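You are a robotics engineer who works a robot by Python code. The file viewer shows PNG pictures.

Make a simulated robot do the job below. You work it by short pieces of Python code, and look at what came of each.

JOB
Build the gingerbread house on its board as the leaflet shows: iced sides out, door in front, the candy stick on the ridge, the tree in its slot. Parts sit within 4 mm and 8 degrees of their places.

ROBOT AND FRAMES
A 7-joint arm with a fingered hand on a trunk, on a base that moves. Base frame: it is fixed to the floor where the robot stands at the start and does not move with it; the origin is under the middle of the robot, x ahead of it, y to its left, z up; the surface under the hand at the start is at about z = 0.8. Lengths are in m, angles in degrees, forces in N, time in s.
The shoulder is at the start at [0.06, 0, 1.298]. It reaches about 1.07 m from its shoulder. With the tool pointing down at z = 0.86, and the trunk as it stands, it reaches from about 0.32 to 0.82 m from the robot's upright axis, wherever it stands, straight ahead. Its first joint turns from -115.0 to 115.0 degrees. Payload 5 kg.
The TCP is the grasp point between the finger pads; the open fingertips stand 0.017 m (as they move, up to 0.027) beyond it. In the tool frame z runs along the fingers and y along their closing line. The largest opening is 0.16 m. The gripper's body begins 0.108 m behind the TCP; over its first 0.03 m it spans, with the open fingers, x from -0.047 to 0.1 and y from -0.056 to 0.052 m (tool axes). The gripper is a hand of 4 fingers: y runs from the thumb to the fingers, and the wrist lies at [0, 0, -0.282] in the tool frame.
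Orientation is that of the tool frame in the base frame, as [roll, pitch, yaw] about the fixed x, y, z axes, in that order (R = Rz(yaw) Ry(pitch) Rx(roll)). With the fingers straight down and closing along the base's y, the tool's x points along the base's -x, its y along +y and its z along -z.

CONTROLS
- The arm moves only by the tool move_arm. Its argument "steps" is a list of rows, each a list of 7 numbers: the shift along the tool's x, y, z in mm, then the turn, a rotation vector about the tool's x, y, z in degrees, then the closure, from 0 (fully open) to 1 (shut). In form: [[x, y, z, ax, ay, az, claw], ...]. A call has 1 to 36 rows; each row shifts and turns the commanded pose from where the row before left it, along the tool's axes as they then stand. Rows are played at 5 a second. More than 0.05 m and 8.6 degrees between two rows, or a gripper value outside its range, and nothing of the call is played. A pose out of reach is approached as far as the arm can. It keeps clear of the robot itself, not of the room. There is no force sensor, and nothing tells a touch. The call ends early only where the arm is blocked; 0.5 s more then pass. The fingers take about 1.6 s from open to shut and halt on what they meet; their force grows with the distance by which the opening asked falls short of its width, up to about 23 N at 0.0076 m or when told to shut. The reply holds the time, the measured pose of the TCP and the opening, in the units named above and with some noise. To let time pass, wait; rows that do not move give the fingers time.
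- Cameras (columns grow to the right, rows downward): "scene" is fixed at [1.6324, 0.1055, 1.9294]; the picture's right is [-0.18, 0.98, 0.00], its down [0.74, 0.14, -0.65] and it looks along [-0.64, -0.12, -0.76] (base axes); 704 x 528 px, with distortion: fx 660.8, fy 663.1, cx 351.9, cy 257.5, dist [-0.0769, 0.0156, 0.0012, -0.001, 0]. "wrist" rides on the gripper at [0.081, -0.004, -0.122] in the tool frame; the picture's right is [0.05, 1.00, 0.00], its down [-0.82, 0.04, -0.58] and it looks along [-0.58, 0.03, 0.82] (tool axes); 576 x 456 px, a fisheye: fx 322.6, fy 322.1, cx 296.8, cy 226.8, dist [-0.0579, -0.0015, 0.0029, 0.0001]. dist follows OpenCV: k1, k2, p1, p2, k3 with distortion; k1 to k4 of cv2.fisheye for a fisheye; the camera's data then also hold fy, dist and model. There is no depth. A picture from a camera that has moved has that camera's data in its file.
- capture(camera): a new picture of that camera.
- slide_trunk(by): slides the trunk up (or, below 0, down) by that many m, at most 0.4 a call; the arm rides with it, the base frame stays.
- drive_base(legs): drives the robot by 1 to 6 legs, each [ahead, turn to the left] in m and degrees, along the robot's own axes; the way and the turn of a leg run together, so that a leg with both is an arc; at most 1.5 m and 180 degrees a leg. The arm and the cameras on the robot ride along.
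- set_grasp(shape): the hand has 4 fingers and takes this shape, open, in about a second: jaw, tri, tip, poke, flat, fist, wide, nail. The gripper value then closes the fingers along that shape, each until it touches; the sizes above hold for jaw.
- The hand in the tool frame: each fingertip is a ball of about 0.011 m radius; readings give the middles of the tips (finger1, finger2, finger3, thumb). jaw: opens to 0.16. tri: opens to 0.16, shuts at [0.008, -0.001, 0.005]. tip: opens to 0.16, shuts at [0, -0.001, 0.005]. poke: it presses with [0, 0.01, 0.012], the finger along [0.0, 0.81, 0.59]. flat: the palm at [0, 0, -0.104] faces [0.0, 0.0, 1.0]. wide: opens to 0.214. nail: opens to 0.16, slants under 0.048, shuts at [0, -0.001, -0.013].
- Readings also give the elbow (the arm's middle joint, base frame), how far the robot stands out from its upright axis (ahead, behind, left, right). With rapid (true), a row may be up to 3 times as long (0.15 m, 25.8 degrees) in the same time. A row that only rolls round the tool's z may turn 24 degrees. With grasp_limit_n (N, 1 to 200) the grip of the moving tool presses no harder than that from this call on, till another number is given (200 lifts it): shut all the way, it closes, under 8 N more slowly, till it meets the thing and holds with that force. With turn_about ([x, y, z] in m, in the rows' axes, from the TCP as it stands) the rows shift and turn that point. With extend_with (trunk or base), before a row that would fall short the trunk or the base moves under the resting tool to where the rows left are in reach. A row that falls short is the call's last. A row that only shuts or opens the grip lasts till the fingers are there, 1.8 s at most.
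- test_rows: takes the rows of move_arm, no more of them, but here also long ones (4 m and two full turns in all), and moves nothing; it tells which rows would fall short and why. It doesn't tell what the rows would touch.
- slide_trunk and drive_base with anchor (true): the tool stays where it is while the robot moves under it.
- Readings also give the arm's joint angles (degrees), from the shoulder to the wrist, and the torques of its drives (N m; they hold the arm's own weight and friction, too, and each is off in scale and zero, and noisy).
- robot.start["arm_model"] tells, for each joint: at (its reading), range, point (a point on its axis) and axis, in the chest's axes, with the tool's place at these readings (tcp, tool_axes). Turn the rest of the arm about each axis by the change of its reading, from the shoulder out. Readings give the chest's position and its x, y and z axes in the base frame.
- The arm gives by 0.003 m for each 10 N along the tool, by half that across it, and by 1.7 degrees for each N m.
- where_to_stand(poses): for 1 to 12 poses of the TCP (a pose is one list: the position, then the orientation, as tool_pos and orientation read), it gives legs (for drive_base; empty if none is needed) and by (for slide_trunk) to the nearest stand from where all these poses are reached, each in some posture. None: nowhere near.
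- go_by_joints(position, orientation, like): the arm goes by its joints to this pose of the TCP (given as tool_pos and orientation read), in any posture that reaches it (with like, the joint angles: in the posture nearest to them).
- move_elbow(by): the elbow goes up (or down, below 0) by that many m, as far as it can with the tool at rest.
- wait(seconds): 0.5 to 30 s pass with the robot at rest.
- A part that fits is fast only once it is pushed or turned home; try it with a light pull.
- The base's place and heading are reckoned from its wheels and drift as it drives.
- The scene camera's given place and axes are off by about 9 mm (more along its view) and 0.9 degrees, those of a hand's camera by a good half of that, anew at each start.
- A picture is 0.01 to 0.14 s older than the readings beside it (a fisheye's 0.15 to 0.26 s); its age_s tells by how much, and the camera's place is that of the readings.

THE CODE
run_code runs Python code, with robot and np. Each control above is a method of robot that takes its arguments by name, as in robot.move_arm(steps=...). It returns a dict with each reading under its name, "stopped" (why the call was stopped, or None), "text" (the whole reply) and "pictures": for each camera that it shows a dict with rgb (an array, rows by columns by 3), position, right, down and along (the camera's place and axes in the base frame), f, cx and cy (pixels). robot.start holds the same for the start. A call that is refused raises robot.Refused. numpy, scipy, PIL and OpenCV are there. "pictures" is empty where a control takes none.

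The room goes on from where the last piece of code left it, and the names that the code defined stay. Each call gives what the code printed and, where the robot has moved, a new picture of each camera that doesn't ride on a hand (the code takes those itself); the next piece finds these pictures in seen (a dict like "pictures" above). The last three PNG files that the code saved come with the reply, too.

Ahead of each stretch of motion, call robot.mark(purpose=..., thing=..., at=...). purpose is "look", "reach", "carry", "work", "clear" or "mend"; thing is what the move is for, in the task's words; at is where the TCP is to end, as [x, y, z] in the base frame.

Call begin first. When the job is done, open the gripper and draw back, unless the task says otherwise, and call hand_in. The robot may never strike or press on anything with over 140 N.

Request:
begin()

```text
The code runs in /workdir/runs/start0.
time_s: 0.0
tool_pos: [0.3886, -0.339, 0.999]
orientation: [-180.0, -0.1, 180.0]
width: 0.1599
shape: jaw
fingertips: [[0.0299, 0.0908, 0.0066], [0.0001, 0.0893, 0.0066], [-0.0297, 0.0899, 0.0073], [0.0, -0.0926, 0.0045]]
joint angles: [56.0, 33.2, 11.9, 117.6, -21.9, 35.3, -134.0]
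joint torques: [0.36, -21.6, 0.99, -7.14, 0.14, 0.14, 0.23]
elbow: [0.2021, -0.199, 1.6014]
trunk travel left (down, up): [-0.907, 0.083]
robot x, y, heading: [-0.0011, 0.0029, -0.1]
stands out: [0.455, 0.302, 0.345, 0.446]
chest position: [-0.0, -0.0007, 1.2978]
chest axes: [[1.0, 0.0, 0.0], [0.0, 1.0, 0.0001], [0.0, -0.0001, 1.0]]
at 0 s; pictures: scene
```

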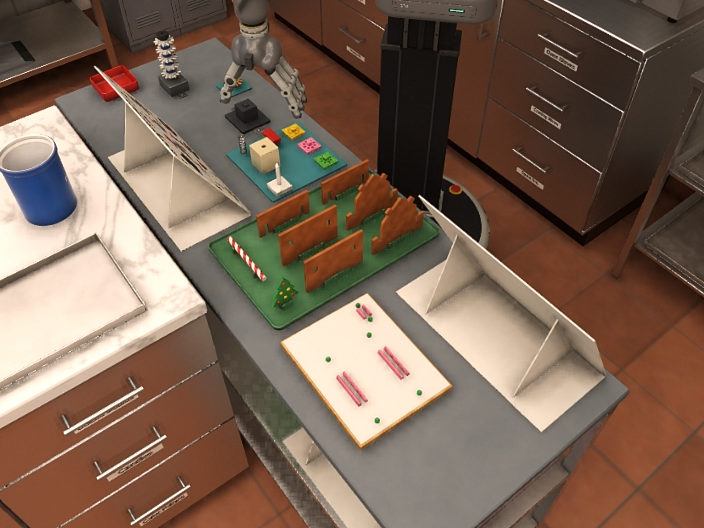

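```python
import numpy as np, cv2
from PIL import Image
print({k:(v if k!='pictures' else list(v)) for k,v in robot.start.items()})
r=robot.capture(camera='scene'); S0=r['pictures']['scene']
print({k:v for k,v in S0.items() if k!='rgb'})
r=robot.capture(camera='wrist'); W0=r['pictures']['wrist']
print({k:v for k,v in W0.items() if k!='rgb'})
def save(p,name,box=None,s=2):
    im=p['rgb'] if isinstance(p,dict) else p
    if box: im=im[box[1]:box[3],box[0]:box[2]]
    im=cv2.resize(im,None,fx=s,fy=s,interpolation=cv2.INTER_CUBIC)
    Image.fromarray(im).save(name)
save(S0,'a.png',(190,130,470,350),5)
save(S0,'b.png',(260,270,480,460),5)
save(W0,'w.png',None,2)
```

```text
{'stopped': None, 'text': 'time_s: 0.0\ntool_pos: [0.3886, -0.339, 0.999]\norientation: [-180.0, -0.1, 180.0]\nwidth: 0.1599\nshape: jaw\nfingertips: [[0.0299, 0.0908, 0.0066], [0.0001, 0.0893, 0.0066], [-0.0297, 0.0899, 0.0073], [0.0, -0.0926, 0.0045]]\njoint angles: [56.0, 33.2, 11.9, 117.6, -21.9, 35.3, -134.0]\njoint torques: [0.36, -21.6, 0.99, -7.14, 0.14, 0.14, 0.23]\nelbow: [0.2021, -0.199, 1.6014]\ntrunk travel left (down, up): [-0.907, 0.083]\nrobot x, y, heading: [-0.0011, 0.0029, -0.1]\nstands out: [0.455, 0.302, 0.345, 0.446]\nchest position: [-0.0, -0.0007, 1.2978]\nchest axes: [[1.0, 0.0, 0.0], [0.0, 1.0, 0.0001], [0.0, -0.0001, 1.0]]', 'time_s': 0.0, 'tool_pos': [0.3886, -0.339, 0.999], 'orientation': [-180.0, -0.1, 180.0], 'width': 0.1599, 'shape': 'jaw', 'fingertips': [[0.0299, 0.0908, 0.0066], [0.0001, 0.0893, 0.0066], [-0.0297, 0.0899, 0.0073], [0.0, -0.0926, 0.0045]], 'joint angles': [56.0, 33.2, 11.9, 117.6, -21.9, 35.3, -134.0], 'joint torques': [0.36, -21.6, 0.99, -7.14, 0.14, 0.14, 0.23], 'elbow': [0.2021, -0.199, 1.6014], 'trunk travel left (down, up)': [-0.907, 0.083], 'robot x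, y, heading': [-0.0011, 0.0029, -0.1], 'stands out': [0.455, 0.302, 0.345, 0.446], 'chest position': [-0.0, -0.0007, 1.2978], 'chest axes': [[1.0, 0.0, 0.0], [0.0, 1.0, 0.0001], [0.0, -0.0001, 1.0]], 'pictures': ['scene', 'wrist'], 'arm_model': {'at': [56.03, 33.21, 11.86, 117.57, -21.88, 35.27, -133.99], 'range': [[-112.0, 112.0], [-18.0, 155.0], [-147.0, 147.0], [2.0, 147.0], [-164.0, 164.0], [-164.0, 164.0], [-172.0, 172.0]], 'point': [[0.06, 0.0001, -0.0999], [0.06, 0.0001, 0.0001], [0.0955, -0.0526, 0.0972], [0.2031, -0.1979, 0.3026], [0.2776, -0.2607, 0.2136], [0.3885, -0.3382, -0.0169], [0.3885, -0.3382, -0.0869]], 'axis': [[0.0, -0.0001, -1.0], [0.8294, 0.5587, 0.0], [0.3059, -0.4541, 0.8367], [0.7156, 0.6894, 0.1125], [0.4151, -0.2901, -0.8623], [0.6014, 0.623, -0.5002], [0.0001, -0.0001, -1.0]], 'slides': [False, False, False, False, False, False, False], 'tcp': [0.3885, -0.3383, -0.2986], 'tool_axes': [[-1.0, -0.0001, -0.0001], [-0.0001, 1.0, -0.0001], [0.0001, -0.0001, -1.0]]}}
{'position': array([1.6324, 0.1055, 1.9294]), 'right': array([-0.1818,  0.9833,  0.    ]), 'down': array([ 0.7434,  0.1374, -0.6546]), 'along': array([-0.6437, -0.119 , -0.756 ]), 'f': 660.8, 'cx': 351.9, 'cy': 257.5, 'fy': 663.1, 'dist': array([-0.0769,  0.0156,  0.0012, -0.001 ,  0.    ]), 'model': 'radial', 'age_s': 0.04}
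{'position': array([ 0.3085, -0.3426,  1.1215]), 'right': array([-5.060e-02,  9.988e-01, -6.000e-04]), 'down': array([0.8159, 0.0416, 0.5767]), 'along': array([ 0.576 ,  0.0288, -0.817 ]), 'f': 322.6, 'cx': 296.8, 'cy': 226.8, 'fy': 322.1, 'dist': array([-0.0579, -0.0015,  0.0029,  0.0001]), 'model': 'fisheye', 'age_s': 0.212}
at 0 s; pictures: a.png, b.png, w.png
```

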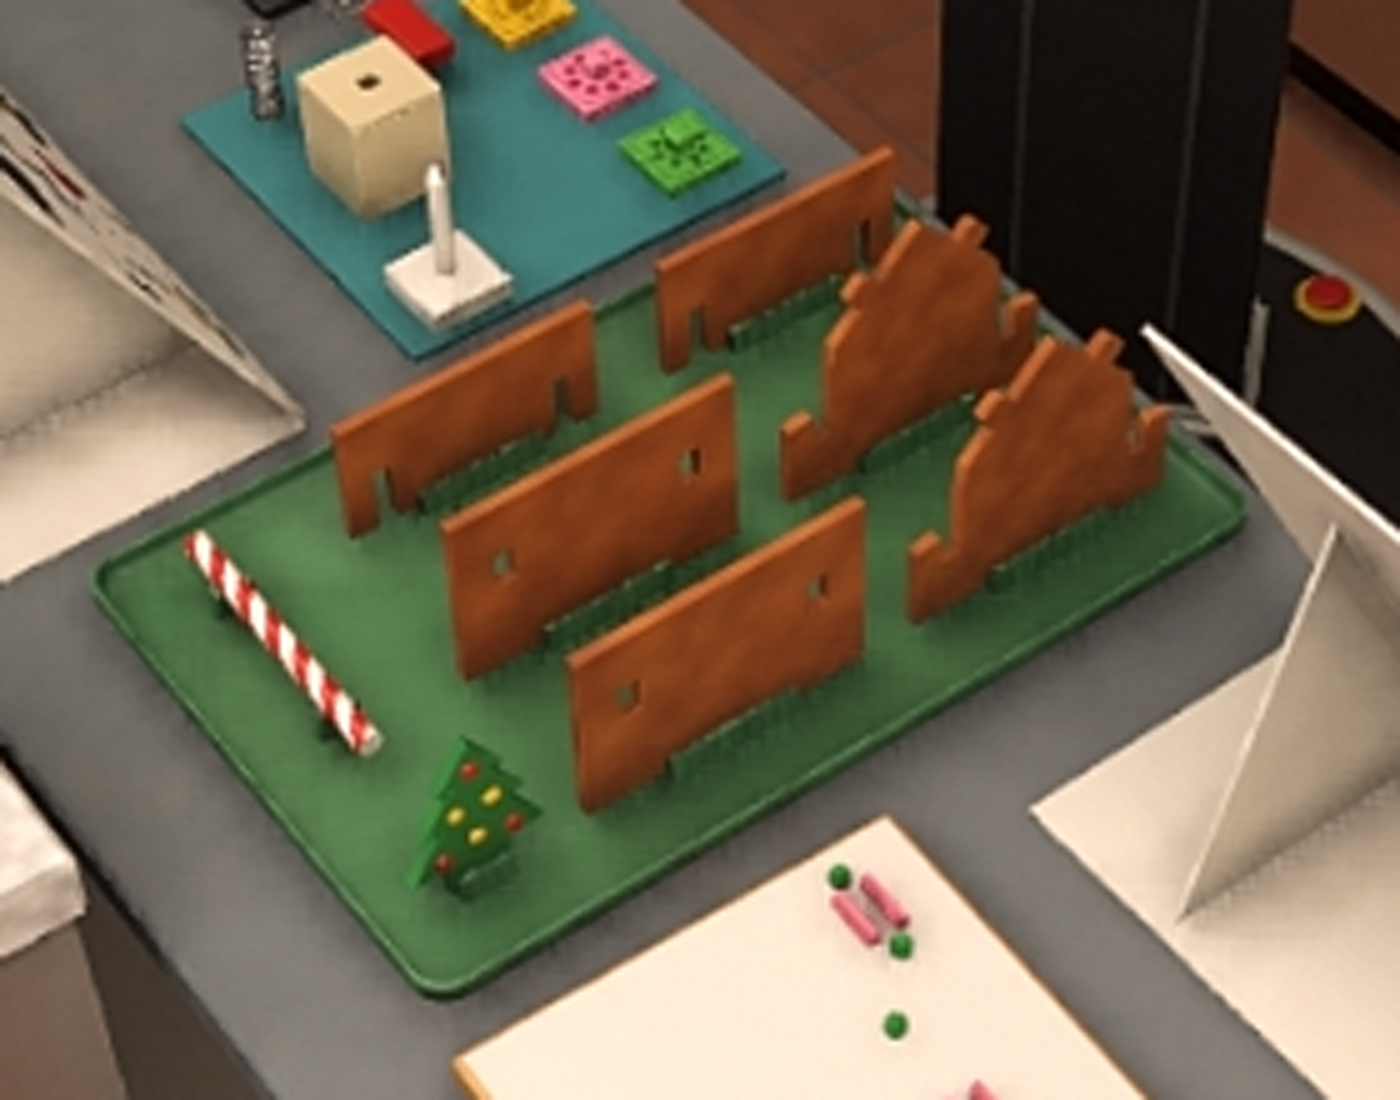

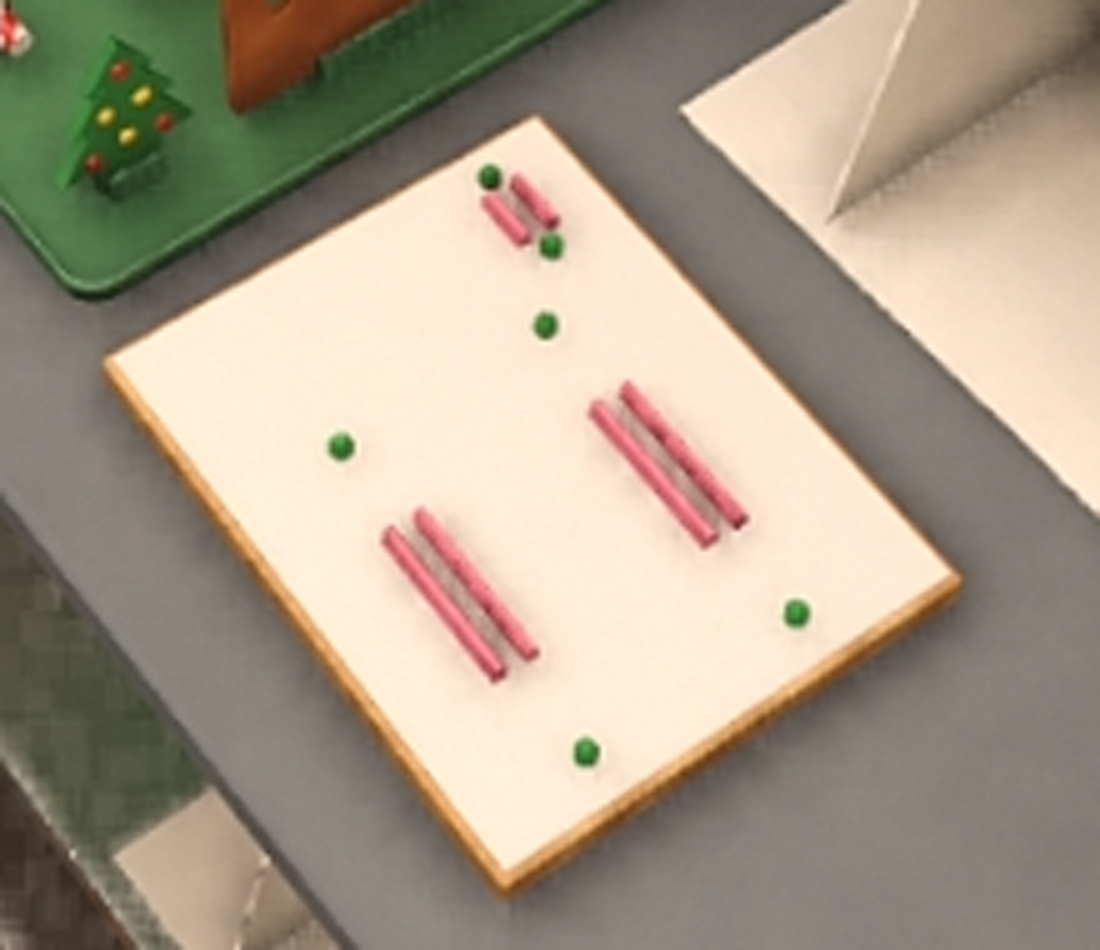

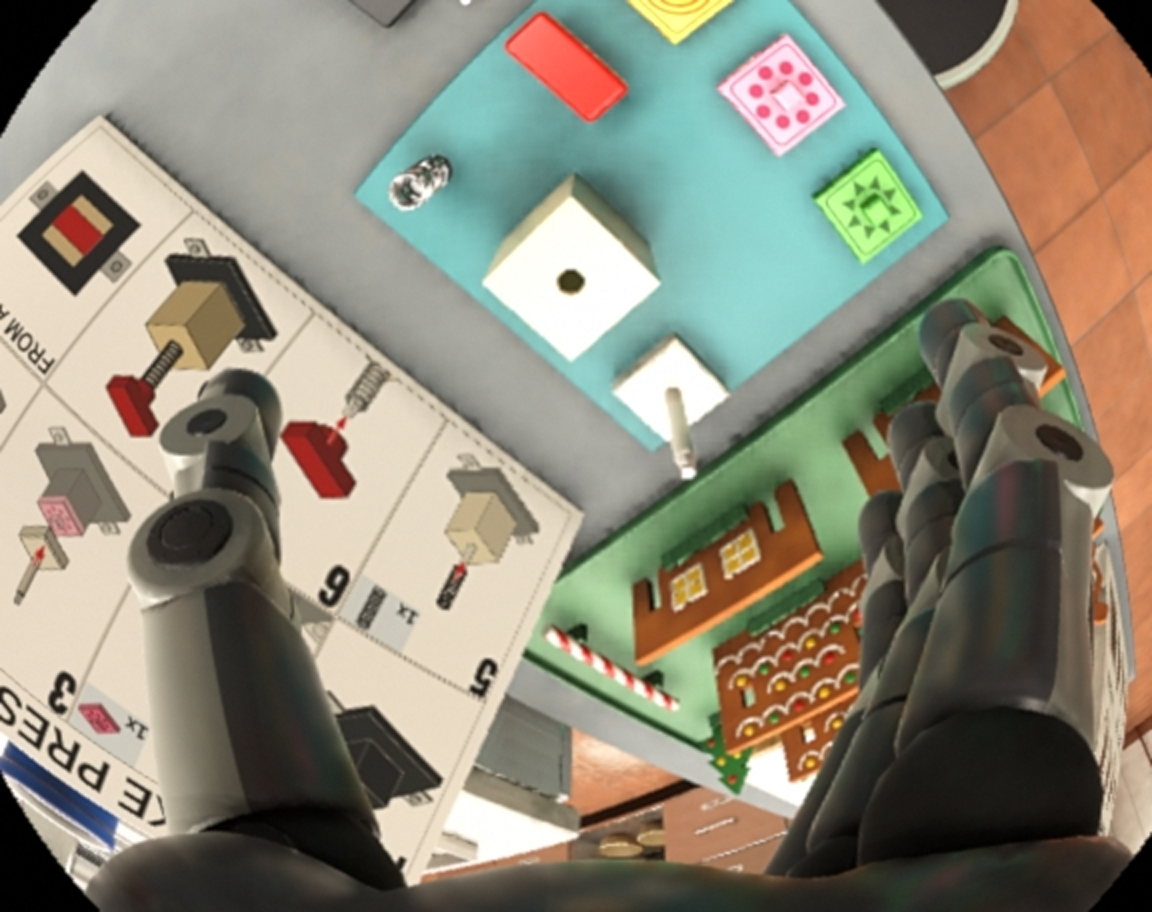

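```python
from scipy.spatial.transform import Rotation as Rot
np.set_printoptions(precision=4,suppress=True,linewidth=160)
def KD(p): return np.array([[p['f'],0,p['cx']],[0,p['fy'],p['cy']],[0,0,1.]]),np.array(p['dist'],float)
def Rc(p):
    M=np.array([p['right'],p['down'],p['along']],float).T
    U,_,Vt=np.linalg.svd(M); return U@Vt
def rays(p,uv):
    uv=np.array(uv,float).reshape(-1,1,2);K,D=KD(p)
    n=(cv2.fisheye.undistortPoints(uv,K,D[:4]) if p['model']=='fisheye' else cv2.undistortPoints(uv,K,D)).reshape(-1,2)
    d=np.c_[n,np.ones(len(n))]@Rc(p).T
    return d/np.linalg.norm(d,axis=1)[:,None]
def onz(p,uv,z):
    d=rays(p,uv);o=np.array(p['position']);return o+d*((z-o[2])/d[:,2])[:,None]
def proj(p,P):
    P=(np.array(P,float).reshape(-1,3)-p['position'])@Rc(p);K,D=KD(p)
    if p['model']=='fisheye':
        r=np.hypot(P[:,0],P[:,1])+1e-12;th=np.arctan2(r,P[:,2]);t=th*(1+D[0]*th**2+D[1]*th**4+D[2]*th**6+D[3]*th**8)
        return np.c_[K[0,0]*t*P[:,0]/r+K[0,2],K[1,1]*t*P[:,1]/r+K[1,2]]
    return cv2.projectPoints(P,np.zeros(3),np.zeros(3),K,D)[0].reshape(-1,2)
def tri(obs):
    A=np.zeros((3,3));b=np.zeros(3);L=[]
    for p,uv in obs:
        d=rays(p,uv)[0];M=np.eye(3)-np.outer(d,d);A+=M;b+=M@p['position'];L.append((M,np.array(p['position'])))
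    X=np.linalg.solve(A,b);return X,[round(float(np.linalg.norm(M@(X-o))),4) for M,o in L]
A=lambda x,y:(190+(x+.5)/5-.5,130+(y+.5)/5-.5)
B=lambda x,y:(260+(x+.5)/5-.5,270+(y+.5)/5-.5)
w=lambda x,y:((x+.5)/2-.5,(y+.5)/2-.5)
print('mat',tri([(S0,A(415,357)),(W0,w(655,450))]),tri([(S0,A(183,122)),(W0,w(356,194))]),tri([(S0,A(787,175)),(W0,w(948,216))]))
print('board',onz(S0,[B(537,115),B(106,362),B(503,876),B(960,574)],0.81))
print('dots',onz(S0,[B(490,177),B(551,246),B(546,325),B(341,446),B(796,613),B(586,752)],0.814))
print('rails',onz(S0,[B(595,406),B(712,542),B(626,388),B(742,522),B(388,532),B(500,676),B(420,514),B(532,655),B(486,198),B(526,240),B(516,179),B(555,222)],0.814))
print('tray',onz(S0,[A(95,575),A(435,995),A(1250,505)],0.808))
print('stand',onz(S0,[(397,291),(541,429),(605,374)],0.8))
print('table',onz(S0,[(628,390),(56,100),(216,39)],0.8))
for n,pts in dict(wallA=[A(355,540),A(598,412)],wallB=[A(667,375)],roof1=[A(468,682),A(738,530)],roof2=[A(590,812),A(865,660)],g1=[A(792,502)],g2=[A(918,625),A(1165,480)]).items(): print(n,onz(S0,pts,0.803))
print('wallA top',tri([(S0,A(333,432)),(W0,w(640,662))]),tri([(S0,A(587,300)),(W0,w(820,555))]))
print('stick',tri([(S0,A(195,537)),(W0,w(548,632))]),tri([(S0,A(372,745)),(W0,w(678,706))]))
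save(S0,'a.png',(380,180,640,440),4)
```

```text
mat (array([ 0.5289, -0.295 ,  0.8021]), [0.0003, 0.0003]) (array([ 0.3749, -0.4645,  0.7974]), [0.0009, 0.0009]) (array([ 0.3609, -0.1412,  0.7998]), [0.0014, 0.0014])
board [[ 0.7709 -0.0209  0.81  ]
 [ 0.9267 -0.1711  0.81  ]
 [ 1.1155  0.0253  0.81  ]
 [ 0.9616  0.1772  0.81  ]]
dots [[ 0.81   -0.0344  0.814 ]
 [ 0.8403 -0.0033  0.814 ]
 [ 0.8793  0.0012  0.814 ]
 [ 0.9506 -0.0689  0.814 ]
 [ 0.992   0.1168  0.814 ]
 [ 1.0635  0.0472  0.814 ]]
rails [[ 0.914   0.0268  0.814 ]
 [ 0.967   0.0811  0.814 ]
 [ 0.9034  0.0377  0.814 ]
 [ 0.9561  0.0913  0.814 ]
 [ 0.9853 -0.043   0.814 ]
 [ 1.0385  0.0105  0.814 ]
 [ 0.9752 -0.0324  0.814 ]
 [ 1.0276  0.0208  0.814 ]
 [ 0.821  -0.0341  0.814 ]
 [ 0.8392 -0.014   0.814 ]
 [ 0.809  -0.0234  0.814 ]
 [ 0.828  -0.0037  0.814 ]]
tray [[ 0.6988 -0.4009  0.808 ]
 [ 0.8952 -0.1883  0.808 ]
 [ 0.5591  0.115   0.808 ]]
stand [[0.7471 0.0412 0.8   ]
 [1.0209 0.3512 0.8   ]
 [0.8789 0.4778 0.8   ]]
table [[ 0.908   0.5209  0.8   ]
 [ 0.2312 -1.0309  0.8   ]
 [-0.1617 -0.6705  0.8   ]]
wallA [[ 0.6519 -0.291   0.803 ]
 [ 0.5504 -0.1987  0.803 ]]
wallB [[ 0.5198 -0.1714  0.803 ]]
roof1 [[ 0.7257 -0.218   0.803 ]
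 [ 0.6136 -0.1176  0.803 ]]
roof2 [[ 0.7872 -0.148   0.803 ]
 [ 0.6809 -0.046   0.803 ]]
g1 [[ 0.5916 -0.0962  0.803 ]]
g2 [[ 0.656  -0.026   0.803 ]
 [ 0.5456  0.074   0.803 ]]
wallA top (array([ 0.6495, -0.2951,  0.8709]), [0.0004, 0.0004]) (array([ 0.5474, -0.2017,  0.8728]), [0.0005, 0.0005])
stick (array([ 0.6804, -0.3572,  0.8227]), [0.0006, 0.0006]) (array([ 0.783 , -0.2453,  0.8218]), [0.0007, 0.0007])
at 0 s; pictures: a.png
```

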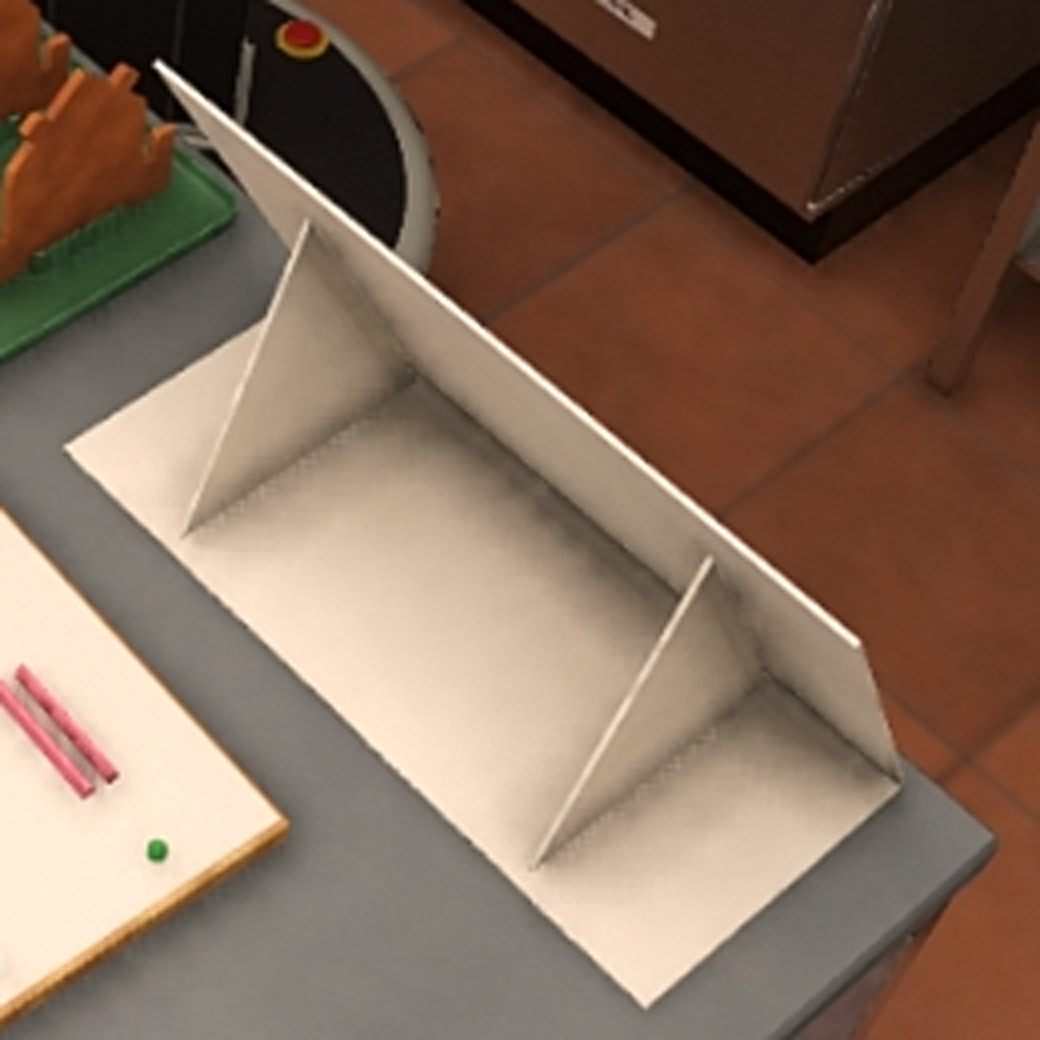

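```python
th=np.radians(48.07);U=np.array([np.cos(th),np.sin(th),0]);V=np.array([np.sin(th),-np.cos(th),0]);Z=np.array([0,0,1.])
def uvz(P):
    P=np.array(P,float);return np.stack([P@U,P@V,P@Z],-1)
def xyz(u,v,z): return u*U+v*V+z*Z
def onplane(p,uv,n,c):
    d=rays(p,uv);o=np.array(p['position']);return o+d*((c-o@n)/(d@n))[:,None]
print('leaflet top',uvz(onplane(S0,[(594,341)],U,0.943)),uvz(onplane(S0,[(419,196)],U,0.53)))
print('cabinet foot',uvz(onz(S0,[(583,243),(500,190),(660,196),(615,278),(700,330)],0)))
for z in (0.05,0.1,0.15,0.2,0.25,0.3,0.35):
    a=onz(S0,[(489,230),(486,212),(475,194),(487,245)],z);b=onz(W0,[w(945,86),w(985,62),w(1012,25)],z)
    print(z,np.hypot(a[:,0],a[:,1]),np.hypot(b[:,0],b[:,1]))
print(uvz(onz(S0,[(628,390),(216,39),(56,100),(380,527)],0.8)))
print(uvz(onz(W0,[w(880,0),w(960,120),w(1040,270),w(1100,450)],0.8)))
save(S0,'a.png',(330,0,704,300),3)
save(S0,'b.png',(400,330,704,528),3)
```

```text
leaflet top [[0.943  0.4795 1.0506]] [[0.53   0.4914 1.0619]]
cabinet foot [[ 0.3461 -0.6507  0.    ]
 [-0.0699 -0.6069  0.    ]
 [ 0.3755 -1.1348  0.    ]
 [ 0.5385 -0.6074  0.    ]
 [ 0.8834 -0.6604  0.    ]]
0.05 [0.3737 0.4233 0.469  0.3325] [0.3607 0.3942 0.4261]
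0.1 [0.3443 0.3843 0.4217 0.3127] [0.3412 0.367  0.3922]
0.15 [0.3198 0.3486 0.3764 0.2991] [0.3232 0.3409 0.359 ]
0.2 [0.3015 0.3174 0.3336 0.2925] [0.3069 0.3163 0.3268]
0.25 [0.2904 0.292  0.2947 0.2934] [0.2927 0.2936 0.296 ]
0.3 [0.2874 0.2742 0.2613 0.3017] [0.2808 0.2732 0.2669]
0.35 [0.2927 0.2654 0.2357 0.3169] [0.2716 0.2556 0.2404]
[[ 0.9943  0.3274  0.8   ]
 [-0.6069  0.3278  0.8   ]
 [-0.6124  0.8609  0.8   ]
 [ 0.8982  0.8751  0.8   ]]
[[0.0147 0.3163 0.8   ]
 [0.0951 0.3198 0.8   ]
 [0.2103 0.32   0.8   ]
 [0.4024 0.3239 0.8   ]]
at 0 s; pictures: a.png, b.png
```

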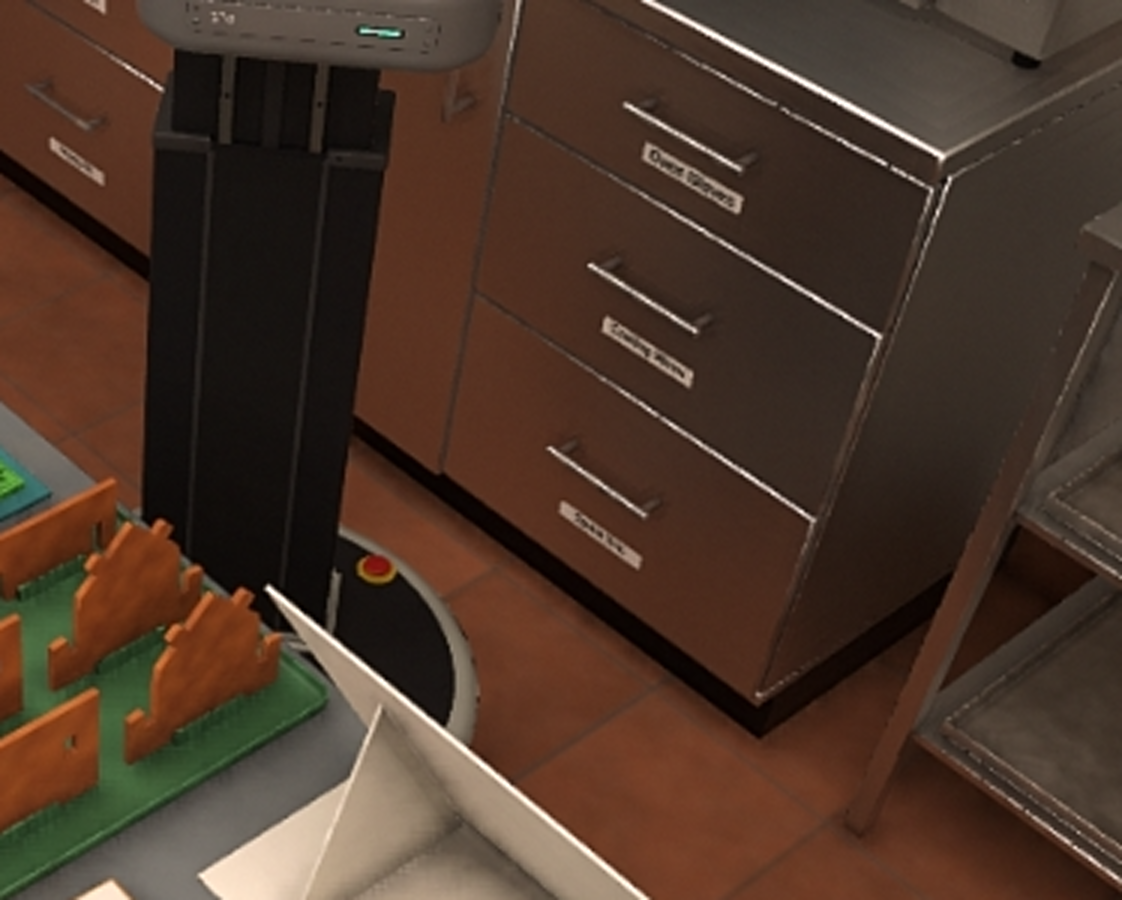

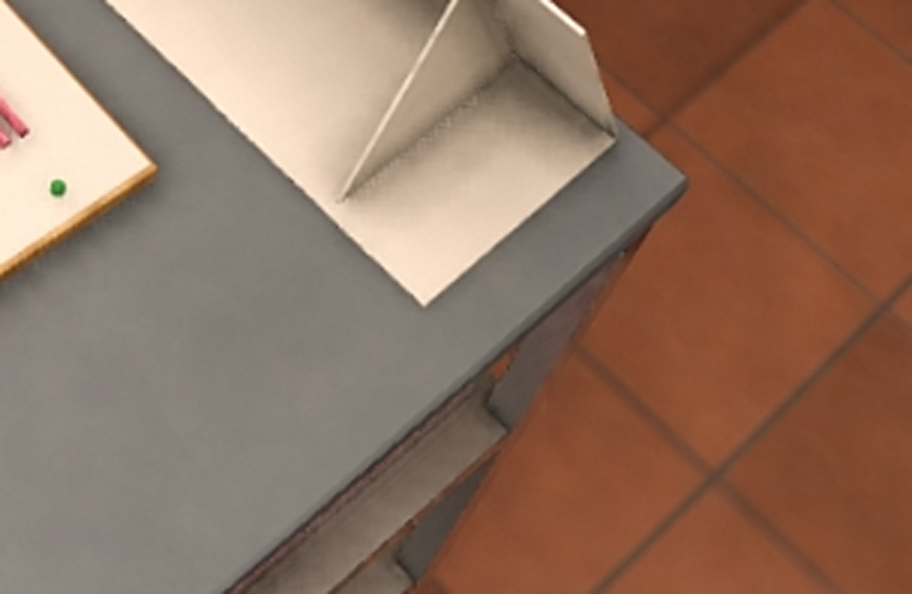

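```python
from scipy.spatial.transform import Slerp
from scipy.optimize import least_squares
import pickle
AM=robot.start['arm_model']
def fk(q,allpts=False):
    R=np.eye(3);t=np.zeros(3);pts=[]
    for i in range(7):
        p=np.array(AM['point'][i]);a=np.array(AM['axis'][i]);a=a/np.linalg.norm(a)
        pts.append(R@p+t)
        Ri=Rot.from_rotvec(a*np.radians(q[i]-AM['at'][i])).as_matrix()
        t=t+R@(p-Ri@p);R=R@Ri
    P=R@np.array(AM['tcp'])+t;RR=R@np.array(AM['tool_axes']).T
    return (P,RR,np.array(pts)) if allpts else (P,RR)
def R_of(o): return Rot.from_euler('xyz',o,degrees=True).as_matrix()
def eul(R): return Rot.from_matrix(R).as_euler('xyz',degrees=True)
def Raxes(z,y=None,x=None):
    z=np.array(z,float);z/=np.linalg.norm(z)
    if y is not None:
        y=np.array(y,float);y=y-z*(y@z);y/=np.linalg.norm(y);x=np.cross(y,z)
    else:
        x=np.array(x,float);x=x-z*(x@z);x/=np.linalg.norm(x);y=np.cross(z,x)
    return np.c_[x,y,z]
def rot(ax,deg): 
    ax=np.array(ax,float);return Rot.from_rotvec(ax/np.linalg.norm(ax)*np.radians(deg)).as_matrix()
last=robot.start
CMD=dict(p=np.array(last['tool_pos']),R=R_of([180,0,180]),g=0.0)
def plan(wps,step=0.04,astep=7.5,start=None):
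    """wps: list of (p,R,g[,step]); rows through the waypoints"""
    s=start or CMD;p0,R0,g0=s['p'],s['R'],s['g'];poses=[]
    for wp in wps:
        p1=np.array(wp[0],float) if wp[0] is not None else p0;R1=wp[1] if wp[1] is not None else R0;g1=wp[2] if wp[2] is not None else g0
        st=wp[3] if len(wp)>3 else step
        rv=Rot.from_matrix(R0.T@R1).as_rotvec()
        n=max(1,int(np.ceil(max(np.linalg.norm(p1-p0)/st,np.degrees(np.linalg.norm(rv))/astep)-1e-9)))
        for i in range(1,n+1):
            f=i/n;poses.append((p0+(p1-p0)*f,R0@Rot.from_rotvec(rv*f).as_matrix(),g0+(g1-g0)*f))
        p0,R0,g0=p1,R1,g1
    return poses
def rows_of(poses,start=None):
    s=start or CMD;p,R=s['p'],s['R'];rows=[]
    for p1,R1,g in poses:
        rows.append([*(R.T@(p1-p)*1000),*np.degrees(Rot.from_matrix(R.T@R1).as_rotvec()),float(np.clip(g,0,1))]);p,R=p1,R1
    return [[float(x) for x in r] for r in rows]
def show(r):
    print('t',r['time_s'],'pos',r['tool_pos'],'uvz',uvz(r['tool_pos']),'ori',r['orientation'],'w',r['width'],'stopped',r['stopped'])
    print('  q',r['joint angles'],'tq',r['joint torques'])
def play(poses,**kw):
    global last
    for i in range(0,len(poses),36):
        ch=poses[i:i+36];r=robot.move_arm(steps=rows_of(ch),**kw);last=r
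        CMD.update(p=ch[-1][0],R=ch[-1][1],g=ch[-1][2])
        if r['stopped']:
            print(r['text']);CMD.update(p=np.array(r['tool_pos']),R=R_of(r['orientation']));break
    show(r)
    print('  err mm',(np.array(r['tool_pos'])-CMD['p'])*1000,'deg',np.degrees(Rot.from_matrix(R_of(r['orientation'])@CMD['R'].T).as_rotvec()))
    return r
def go(wps,step=0.04,astep=7.5,**kw): return play(plan(wps,step,astep),**kw)
def test(poses): print(robot.test_rows(steps=rows_of(poses))['text'])
# look pose in robot coordinates (robot heading along the table, table on its right)
t=np.radians(22);Rl=Raxes([0,-np.sin(t),-np.cos(t)],x=[0,1,0]);pl=np.array([0.30,-0.32,1.115])
test(plan([(pl,Rl,0)]))
print(eul(Rl))
print(fk(last['joint angles']))
```

```text
every row is in reach
fingertips at the last pose, as now bent (base frame): [[0.39, -0.294, 1.098], [0.39, -0.322, 1.109], [0.39, -0.35, 1.12], [0.208, -0.321, 1.112]]
[180.  22.  90.]
(array([ 0.3887, -0.3376, -0.2986]), array([[-1.    , -0.0015, -0.0003],
       [-0.0015,  1.    ,  0.0005],
       [ 0.0003,  0.0005, -1.    ]]))
at 0 s; pictures: scene
```

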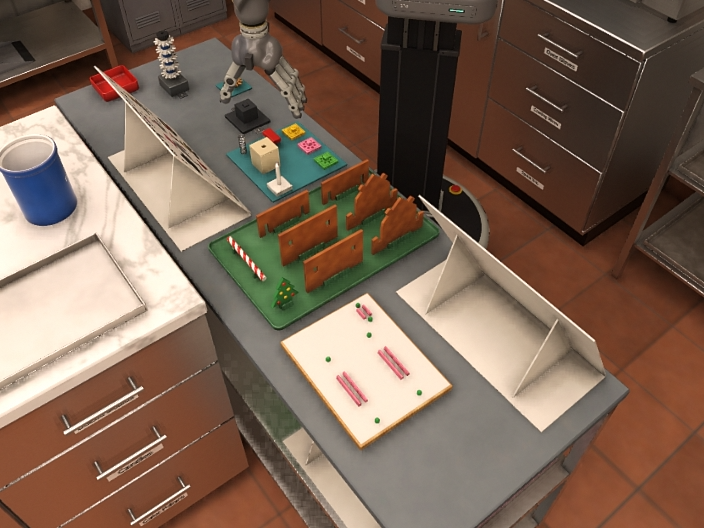

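```python
PICS={}
def cap(name,n=1,cam='wrist'):
    rs=[robot.capture(camera=cam) for _ in range(n)]
    p=dict(rs[-1]['pictures'][cam])
    if n>1:
        p['rgb']=np.mean([r['pictures'][cam]['rgb'].astype(float) for r in rs],0).round().astype(np.uint8)
        for k in ('position','right','down','along'): p[k]=np.mean([r['pictures'][cam][k] for r in rs],0)
    p['tp']=np.mean([r['tool_pos'] for r in rs],0);p['tR']=Rot.from_matrix([R_of(r['orientation']) for r in rs]).mean().as_matrix()
    p['tips']=np.mean([r['fingertips'] for r in rs],0);p['base']=rs[-1]['robot x, y, heading'];p['q']=rs[-1]['joint angles']
    PICS[name]=p;return p
cap('s0',6,'scene');cap('w0',3)
robot.mark(purpose='look',thing='leaflet',at=[float(x) for x in pl])
go([(pl,Rl,0.0)])
cap('w1',3)
robot.mark(purpose='look',thing='leaflet',at=[float(x) for x in xyz(0.76,0.29,1.115)])
r=robot.drive_base(legs=[[-0.07,48.0]]);print(r['text']);last=r
cap('w2',3);cap('s2',3,'scene')
save(PICS['w2'],'w.png')
```

```text
Traceback (most recent call last):
  File "code5", line 11, in <module>
    cap('s0',6,'scene');cap('w0',3)
    ~~~^^^^^^^^^^^^^^^^
  File "code5", line 8, in cap
    p['tp']=np.mean([r['tool_pos'] for r in rs],0);p['tR']=Rot.from_matrix([R_of(r['orientation']) for r in rs]).mean().as_matrix()
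                     ~^^^^^^^^^^^^
KeyError: 'tool_pos'
at 0 s; pictures: none, as the robot has not moved
```

```python
print(robot.capture(camera='wrist').keys(), robot.capture(camera='wrist')['text'])
def cap(name,n=1,cam='wrist'):
    rs=[robot.capture(camera=cam) for _ in range(n)]
    p=dict(rs[-1]['pictures'][cam])
    if n>1:
        p['rgb']=np.mean([r['pictures'][cam]['rgb'].astype(float) for r in rs],0).round().astype(np.uint8)
        for k in ('position','right','down','along'): p[k]=np.mean([r['pictures'][cam][k] for r in rs],0)
        p['spread']=np.std([r['pictures'][cam]['position'] for r in rs],0)
    r=last
    p['tp']=np.array(r['tool_pos']);p['tR']=R_of(r['orientation']);p['cp']=CMD['p'].copy();p['cR']=CMD['R'].copy()
    p['tips']=np.array(r['fingertips']);p['base']=r['robot x, y, heading'];p['q']=r['joint angles']
    PICS[name]=p;return p
cap('s0',6,'scene');p=cap('w0',4);print(p['spread'],p['position'],p['along'])
robot.mark(purpose='look',thing='leaflet',at=[float(x) for x in pl])
go([(pl,Rl,0.0)])
cap('w1',3)
robot.mark(purpose='look',thing='leaflet',at=[float(x) for x in xyz(0.76,0.29,1.115)])
r=robot.drive_base(legs=[[-0.07,48.0]]);print(r['text']);last=r
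cap('w2',3);cap('s2',3,'scene')
save(PICS['w2'],'w.png')
```

```text
dict_keys(['stopped', 'text', 'taken', 'pictures']) taken
[0. 0. 0.] [ 0.3085 -0.3426  1.1215] [ 0.576   0.0288 -0.817 ]
t 3.1 pos [0.3006, -0.3195, 1.1151] uvz [-0.0368  0.4371  1.1151] ori [179.7, 22.0, 89.6] w 0.1599 stopped None
  q [8.8, 5.4, -33.8, 141.7, -42.6, 26.3, -16.4] tq [0.17, -10.17, -1.35, -8.67, -0.01, -0.12, 0.16]
  err mm [0.6 0.5 0.1] deg [-0.001  -0.2782 -0.2876]
time_s: 5.6
tool_pos: [0.3769, -0.0128, 1.1143]
orientation: [179.9, 22.0, 138.9]
width: 0.1599
shape: jaw
fingertips: [[0.0299, 0.0902, 0.0061], [0.0005, 0.0899, 0.0063], [-0.0303, 0.0906, 0.0057], [0.0, -0.0926, 0.0045]]
joint angles: [8.9, 5.4, -33.7, 141.7, -42.6, 26.2, -16.9]
joint torques: [0.56, -10.36, -1.34, -7.97, 0.01, -0.27, 0.15]
elbow: [0.0449, 0.0446, 1.6813]
trunk travel left (down, up): [-0.907, 0.083]
robot x, y, heading: [-0.065, -0.0244, 48.9]
stands out: [0.404, 0.302, 0.345, 0.364]
chest position: [-0.0626, -0.028, 1.2971]
chest axes: [[0.6606, 0.7508, -0.0003], [-0.7508, 0.6606, 0.0001], [0.0003, 0.0001, 1.0]]
at 6 s; pictures: scene, w.png
```

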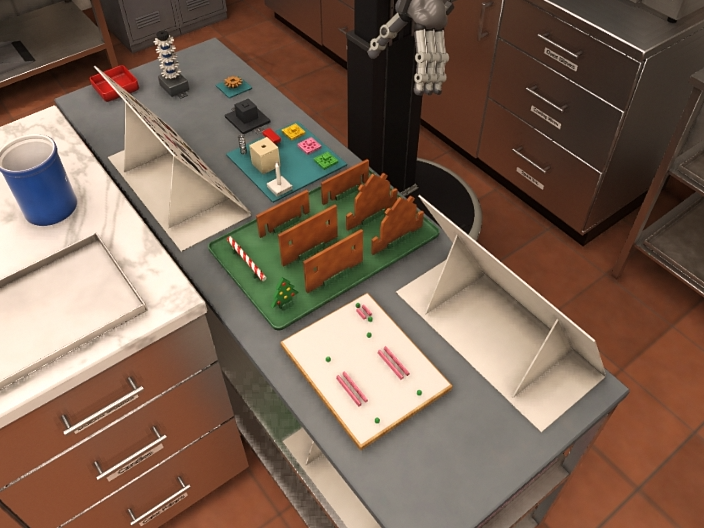

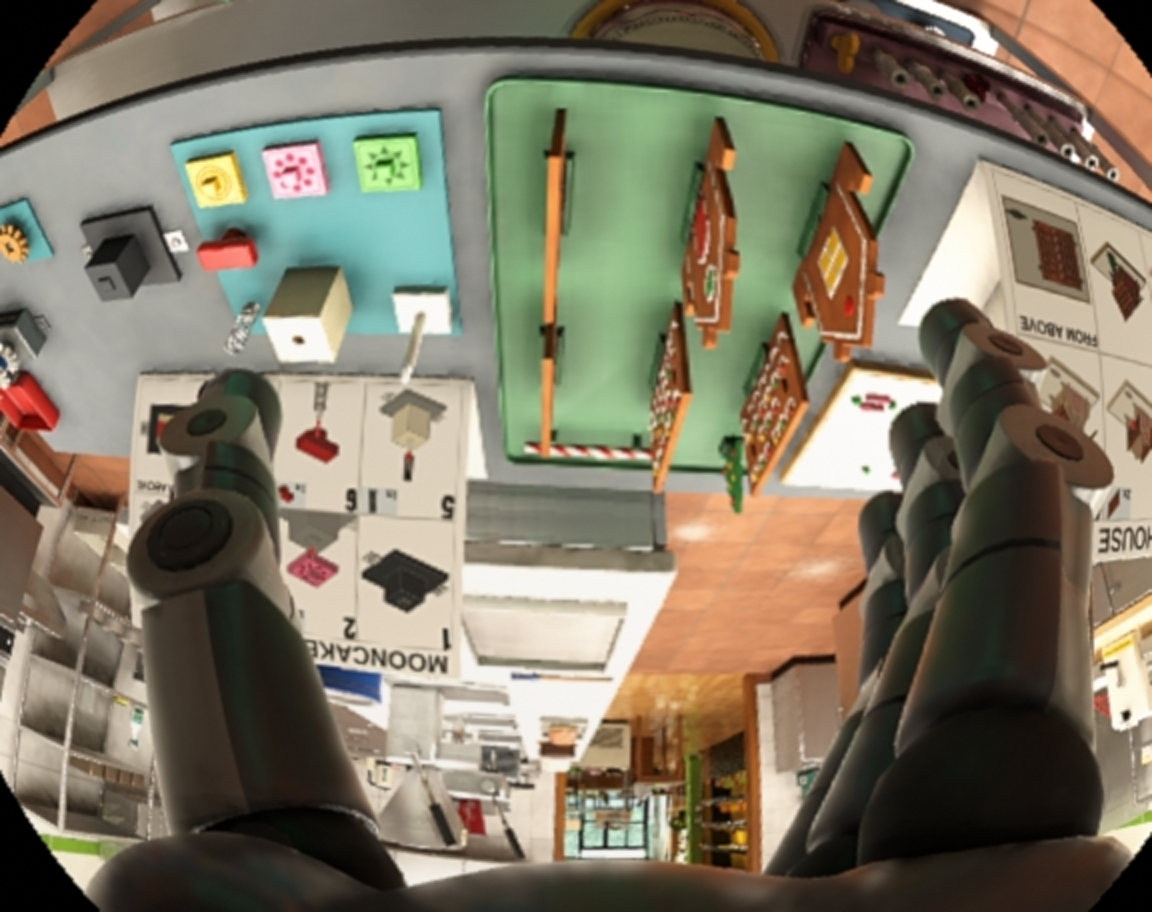

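```python
p=PICS['w2']
e=uvz(onz(p,[w(100,118),w(300,68),w(560,46),w(800,80),w(1000,140),w(1130,198)],0.8));print(e)
print(uvz([-0.065,-0.0244,0]))
robot.mark(purpose='look',thing='leaflet',at=[float(x) for x in xyz(0.76,0.285,1.115)])
r=robot.drive_base(legs=[[0.53,0.0]]);print(r['text']);last=r
cap('w3',4);cap('s3',3,'scene')
im=PICS['w3']['rgb'][::-1,::-1];save(im,'w.png',None,2.5)
```

```text
[[-0.1636  0.3193  0.8   ]
 [ 0.0374  0.3191  0.8   ]
 [ 0.2164  0.3145  0.8   ]
 [ 0.3743  0.3183  0.8   ]
 [ 0.5462  0.3193  0.8   ]
 [ 0.7203  0.3181  0.8   ]]
[-0.0616 -0.0321  0.    ]
time_s: 9.0
tool_pos: [0.7263, 0.3773, 1.1146]
orientation: [179.9, 21.9, 138.3]
width: 0.1599
shape: jaw
fingertips: [[0.0299, 0.0902, 0.0061], [0.0005, 0.0899, 0.0063], [-0.0303, 0.0906, 0.0057], [0.0, -0.0926, 0.0045]]
joint angles: [8.9, 5.4, -33.6, 141.7, -42.5, 26.2, -17.0]
joint torques: [0.23, -10.02, -1.41, -8.6, -0.11, -0.12, 0.25]
elbow: [0.3957, 0.4393, 1.6788]
trunk travel left (down, up): [-0.907, 0.083]
robot x, y, heading: [0.2905, 0.3659, 48.0]
stands out: [0.404, 0.302, 0.345, 0.364]
chest position: [0.2879, 0.367, 1.2975]
chest axes: [[0.6694, 0.7429, -0.0004], [-0.7429, 0.6694, 0.0], [0.0003, 0.0003, 1.0]]
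at 9 s; pictures: scene, w.png
```

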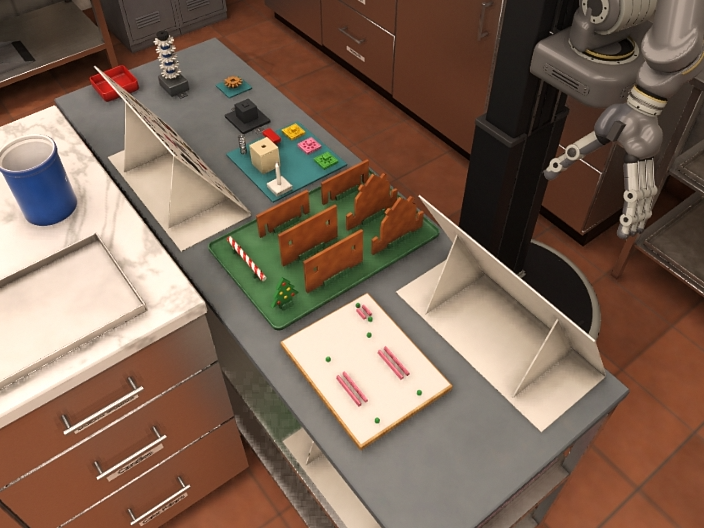

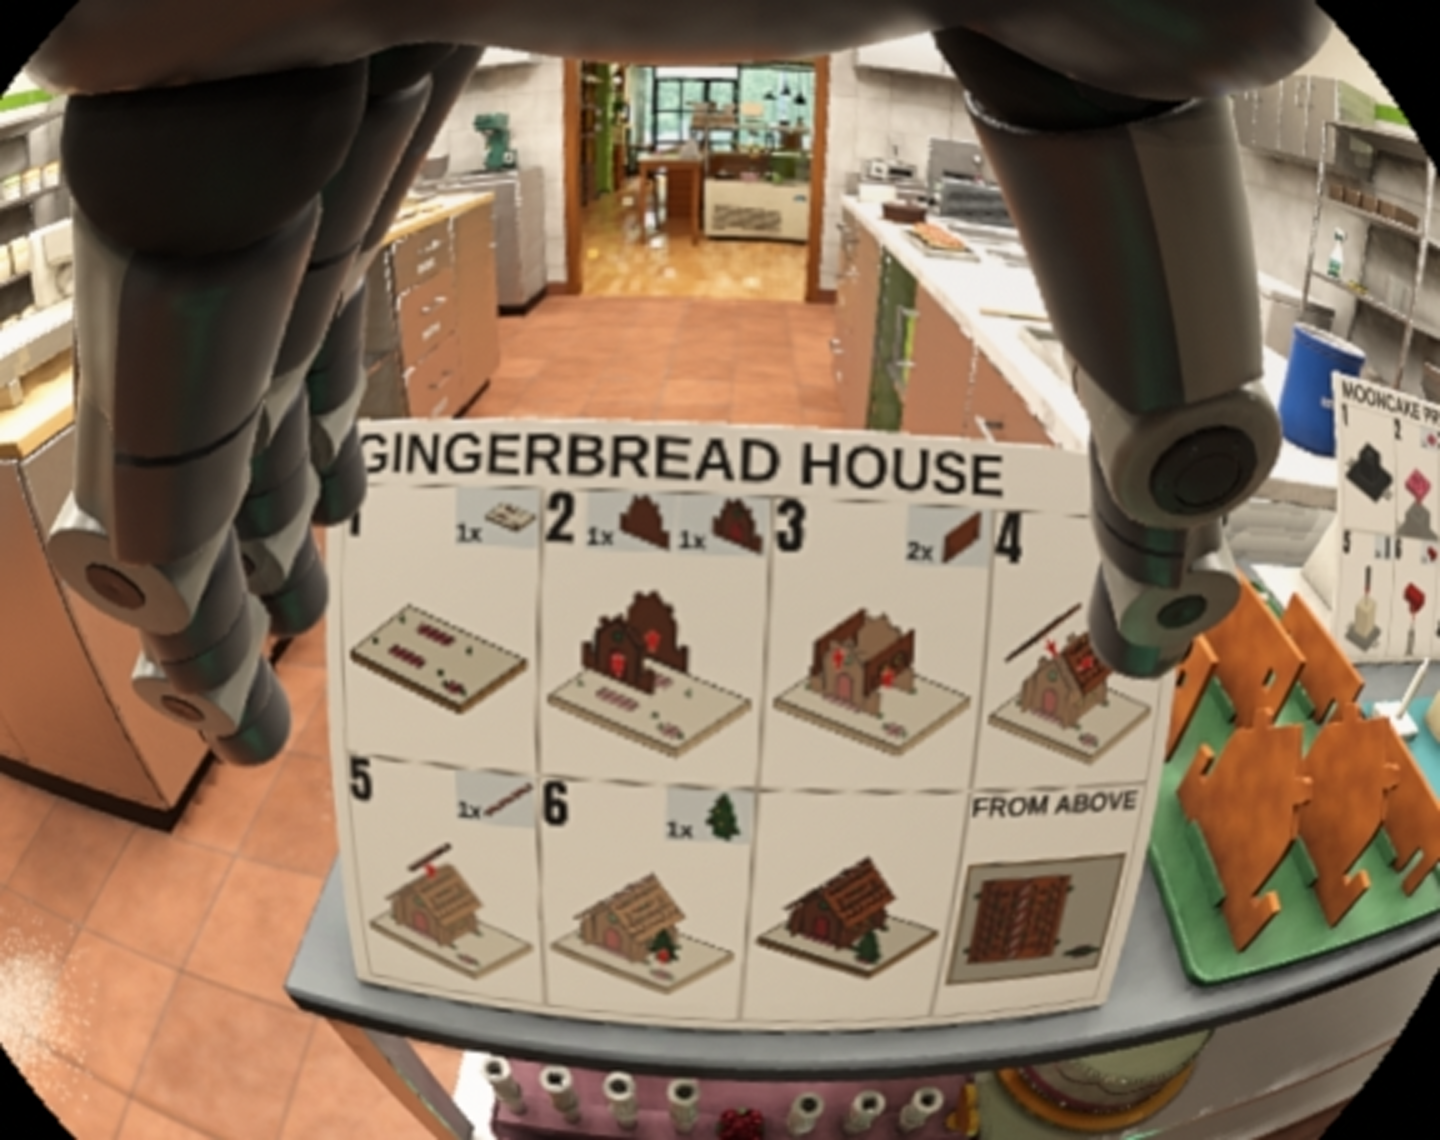

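```python
p=cap('w3',8)
def rect(p,o,ax,ay,wd,ht,res=0.0003):
    nx,ny=int(wd/res),int(ht/res)
    gx,gy=np.meshgrid(np.arange(nx)*res,np.arange(ny)*res)
    P=o+gx[...,None]*ax+gy[...,None]*ay
    uv=proj(p,P.reshape(-1,3)).reshape(ny,nx,2).astype(np.float32)
    return cv2.remap(p['rgb'],uv[...,0],uv[...,1],cv2.INTER_CUBIC)
up=0.5*V+0.866*Z
im=rect(p,xyz(0.96,0.33,0.8)+0.27*up,-U,-up,0.44,0.28,0.00025)
im=(255*(im/255.)**0.75).astype(np.uint8)
Image.fromarray(im[:620]).save('a.png');Image.fromarray(im[520:]).save('b.png')
save(p['rgb'][::-1,::-1],'c.png',(440,200,576,410),6)
```

```text
at 9 s; pictures: a.png, b.png, c.png
```

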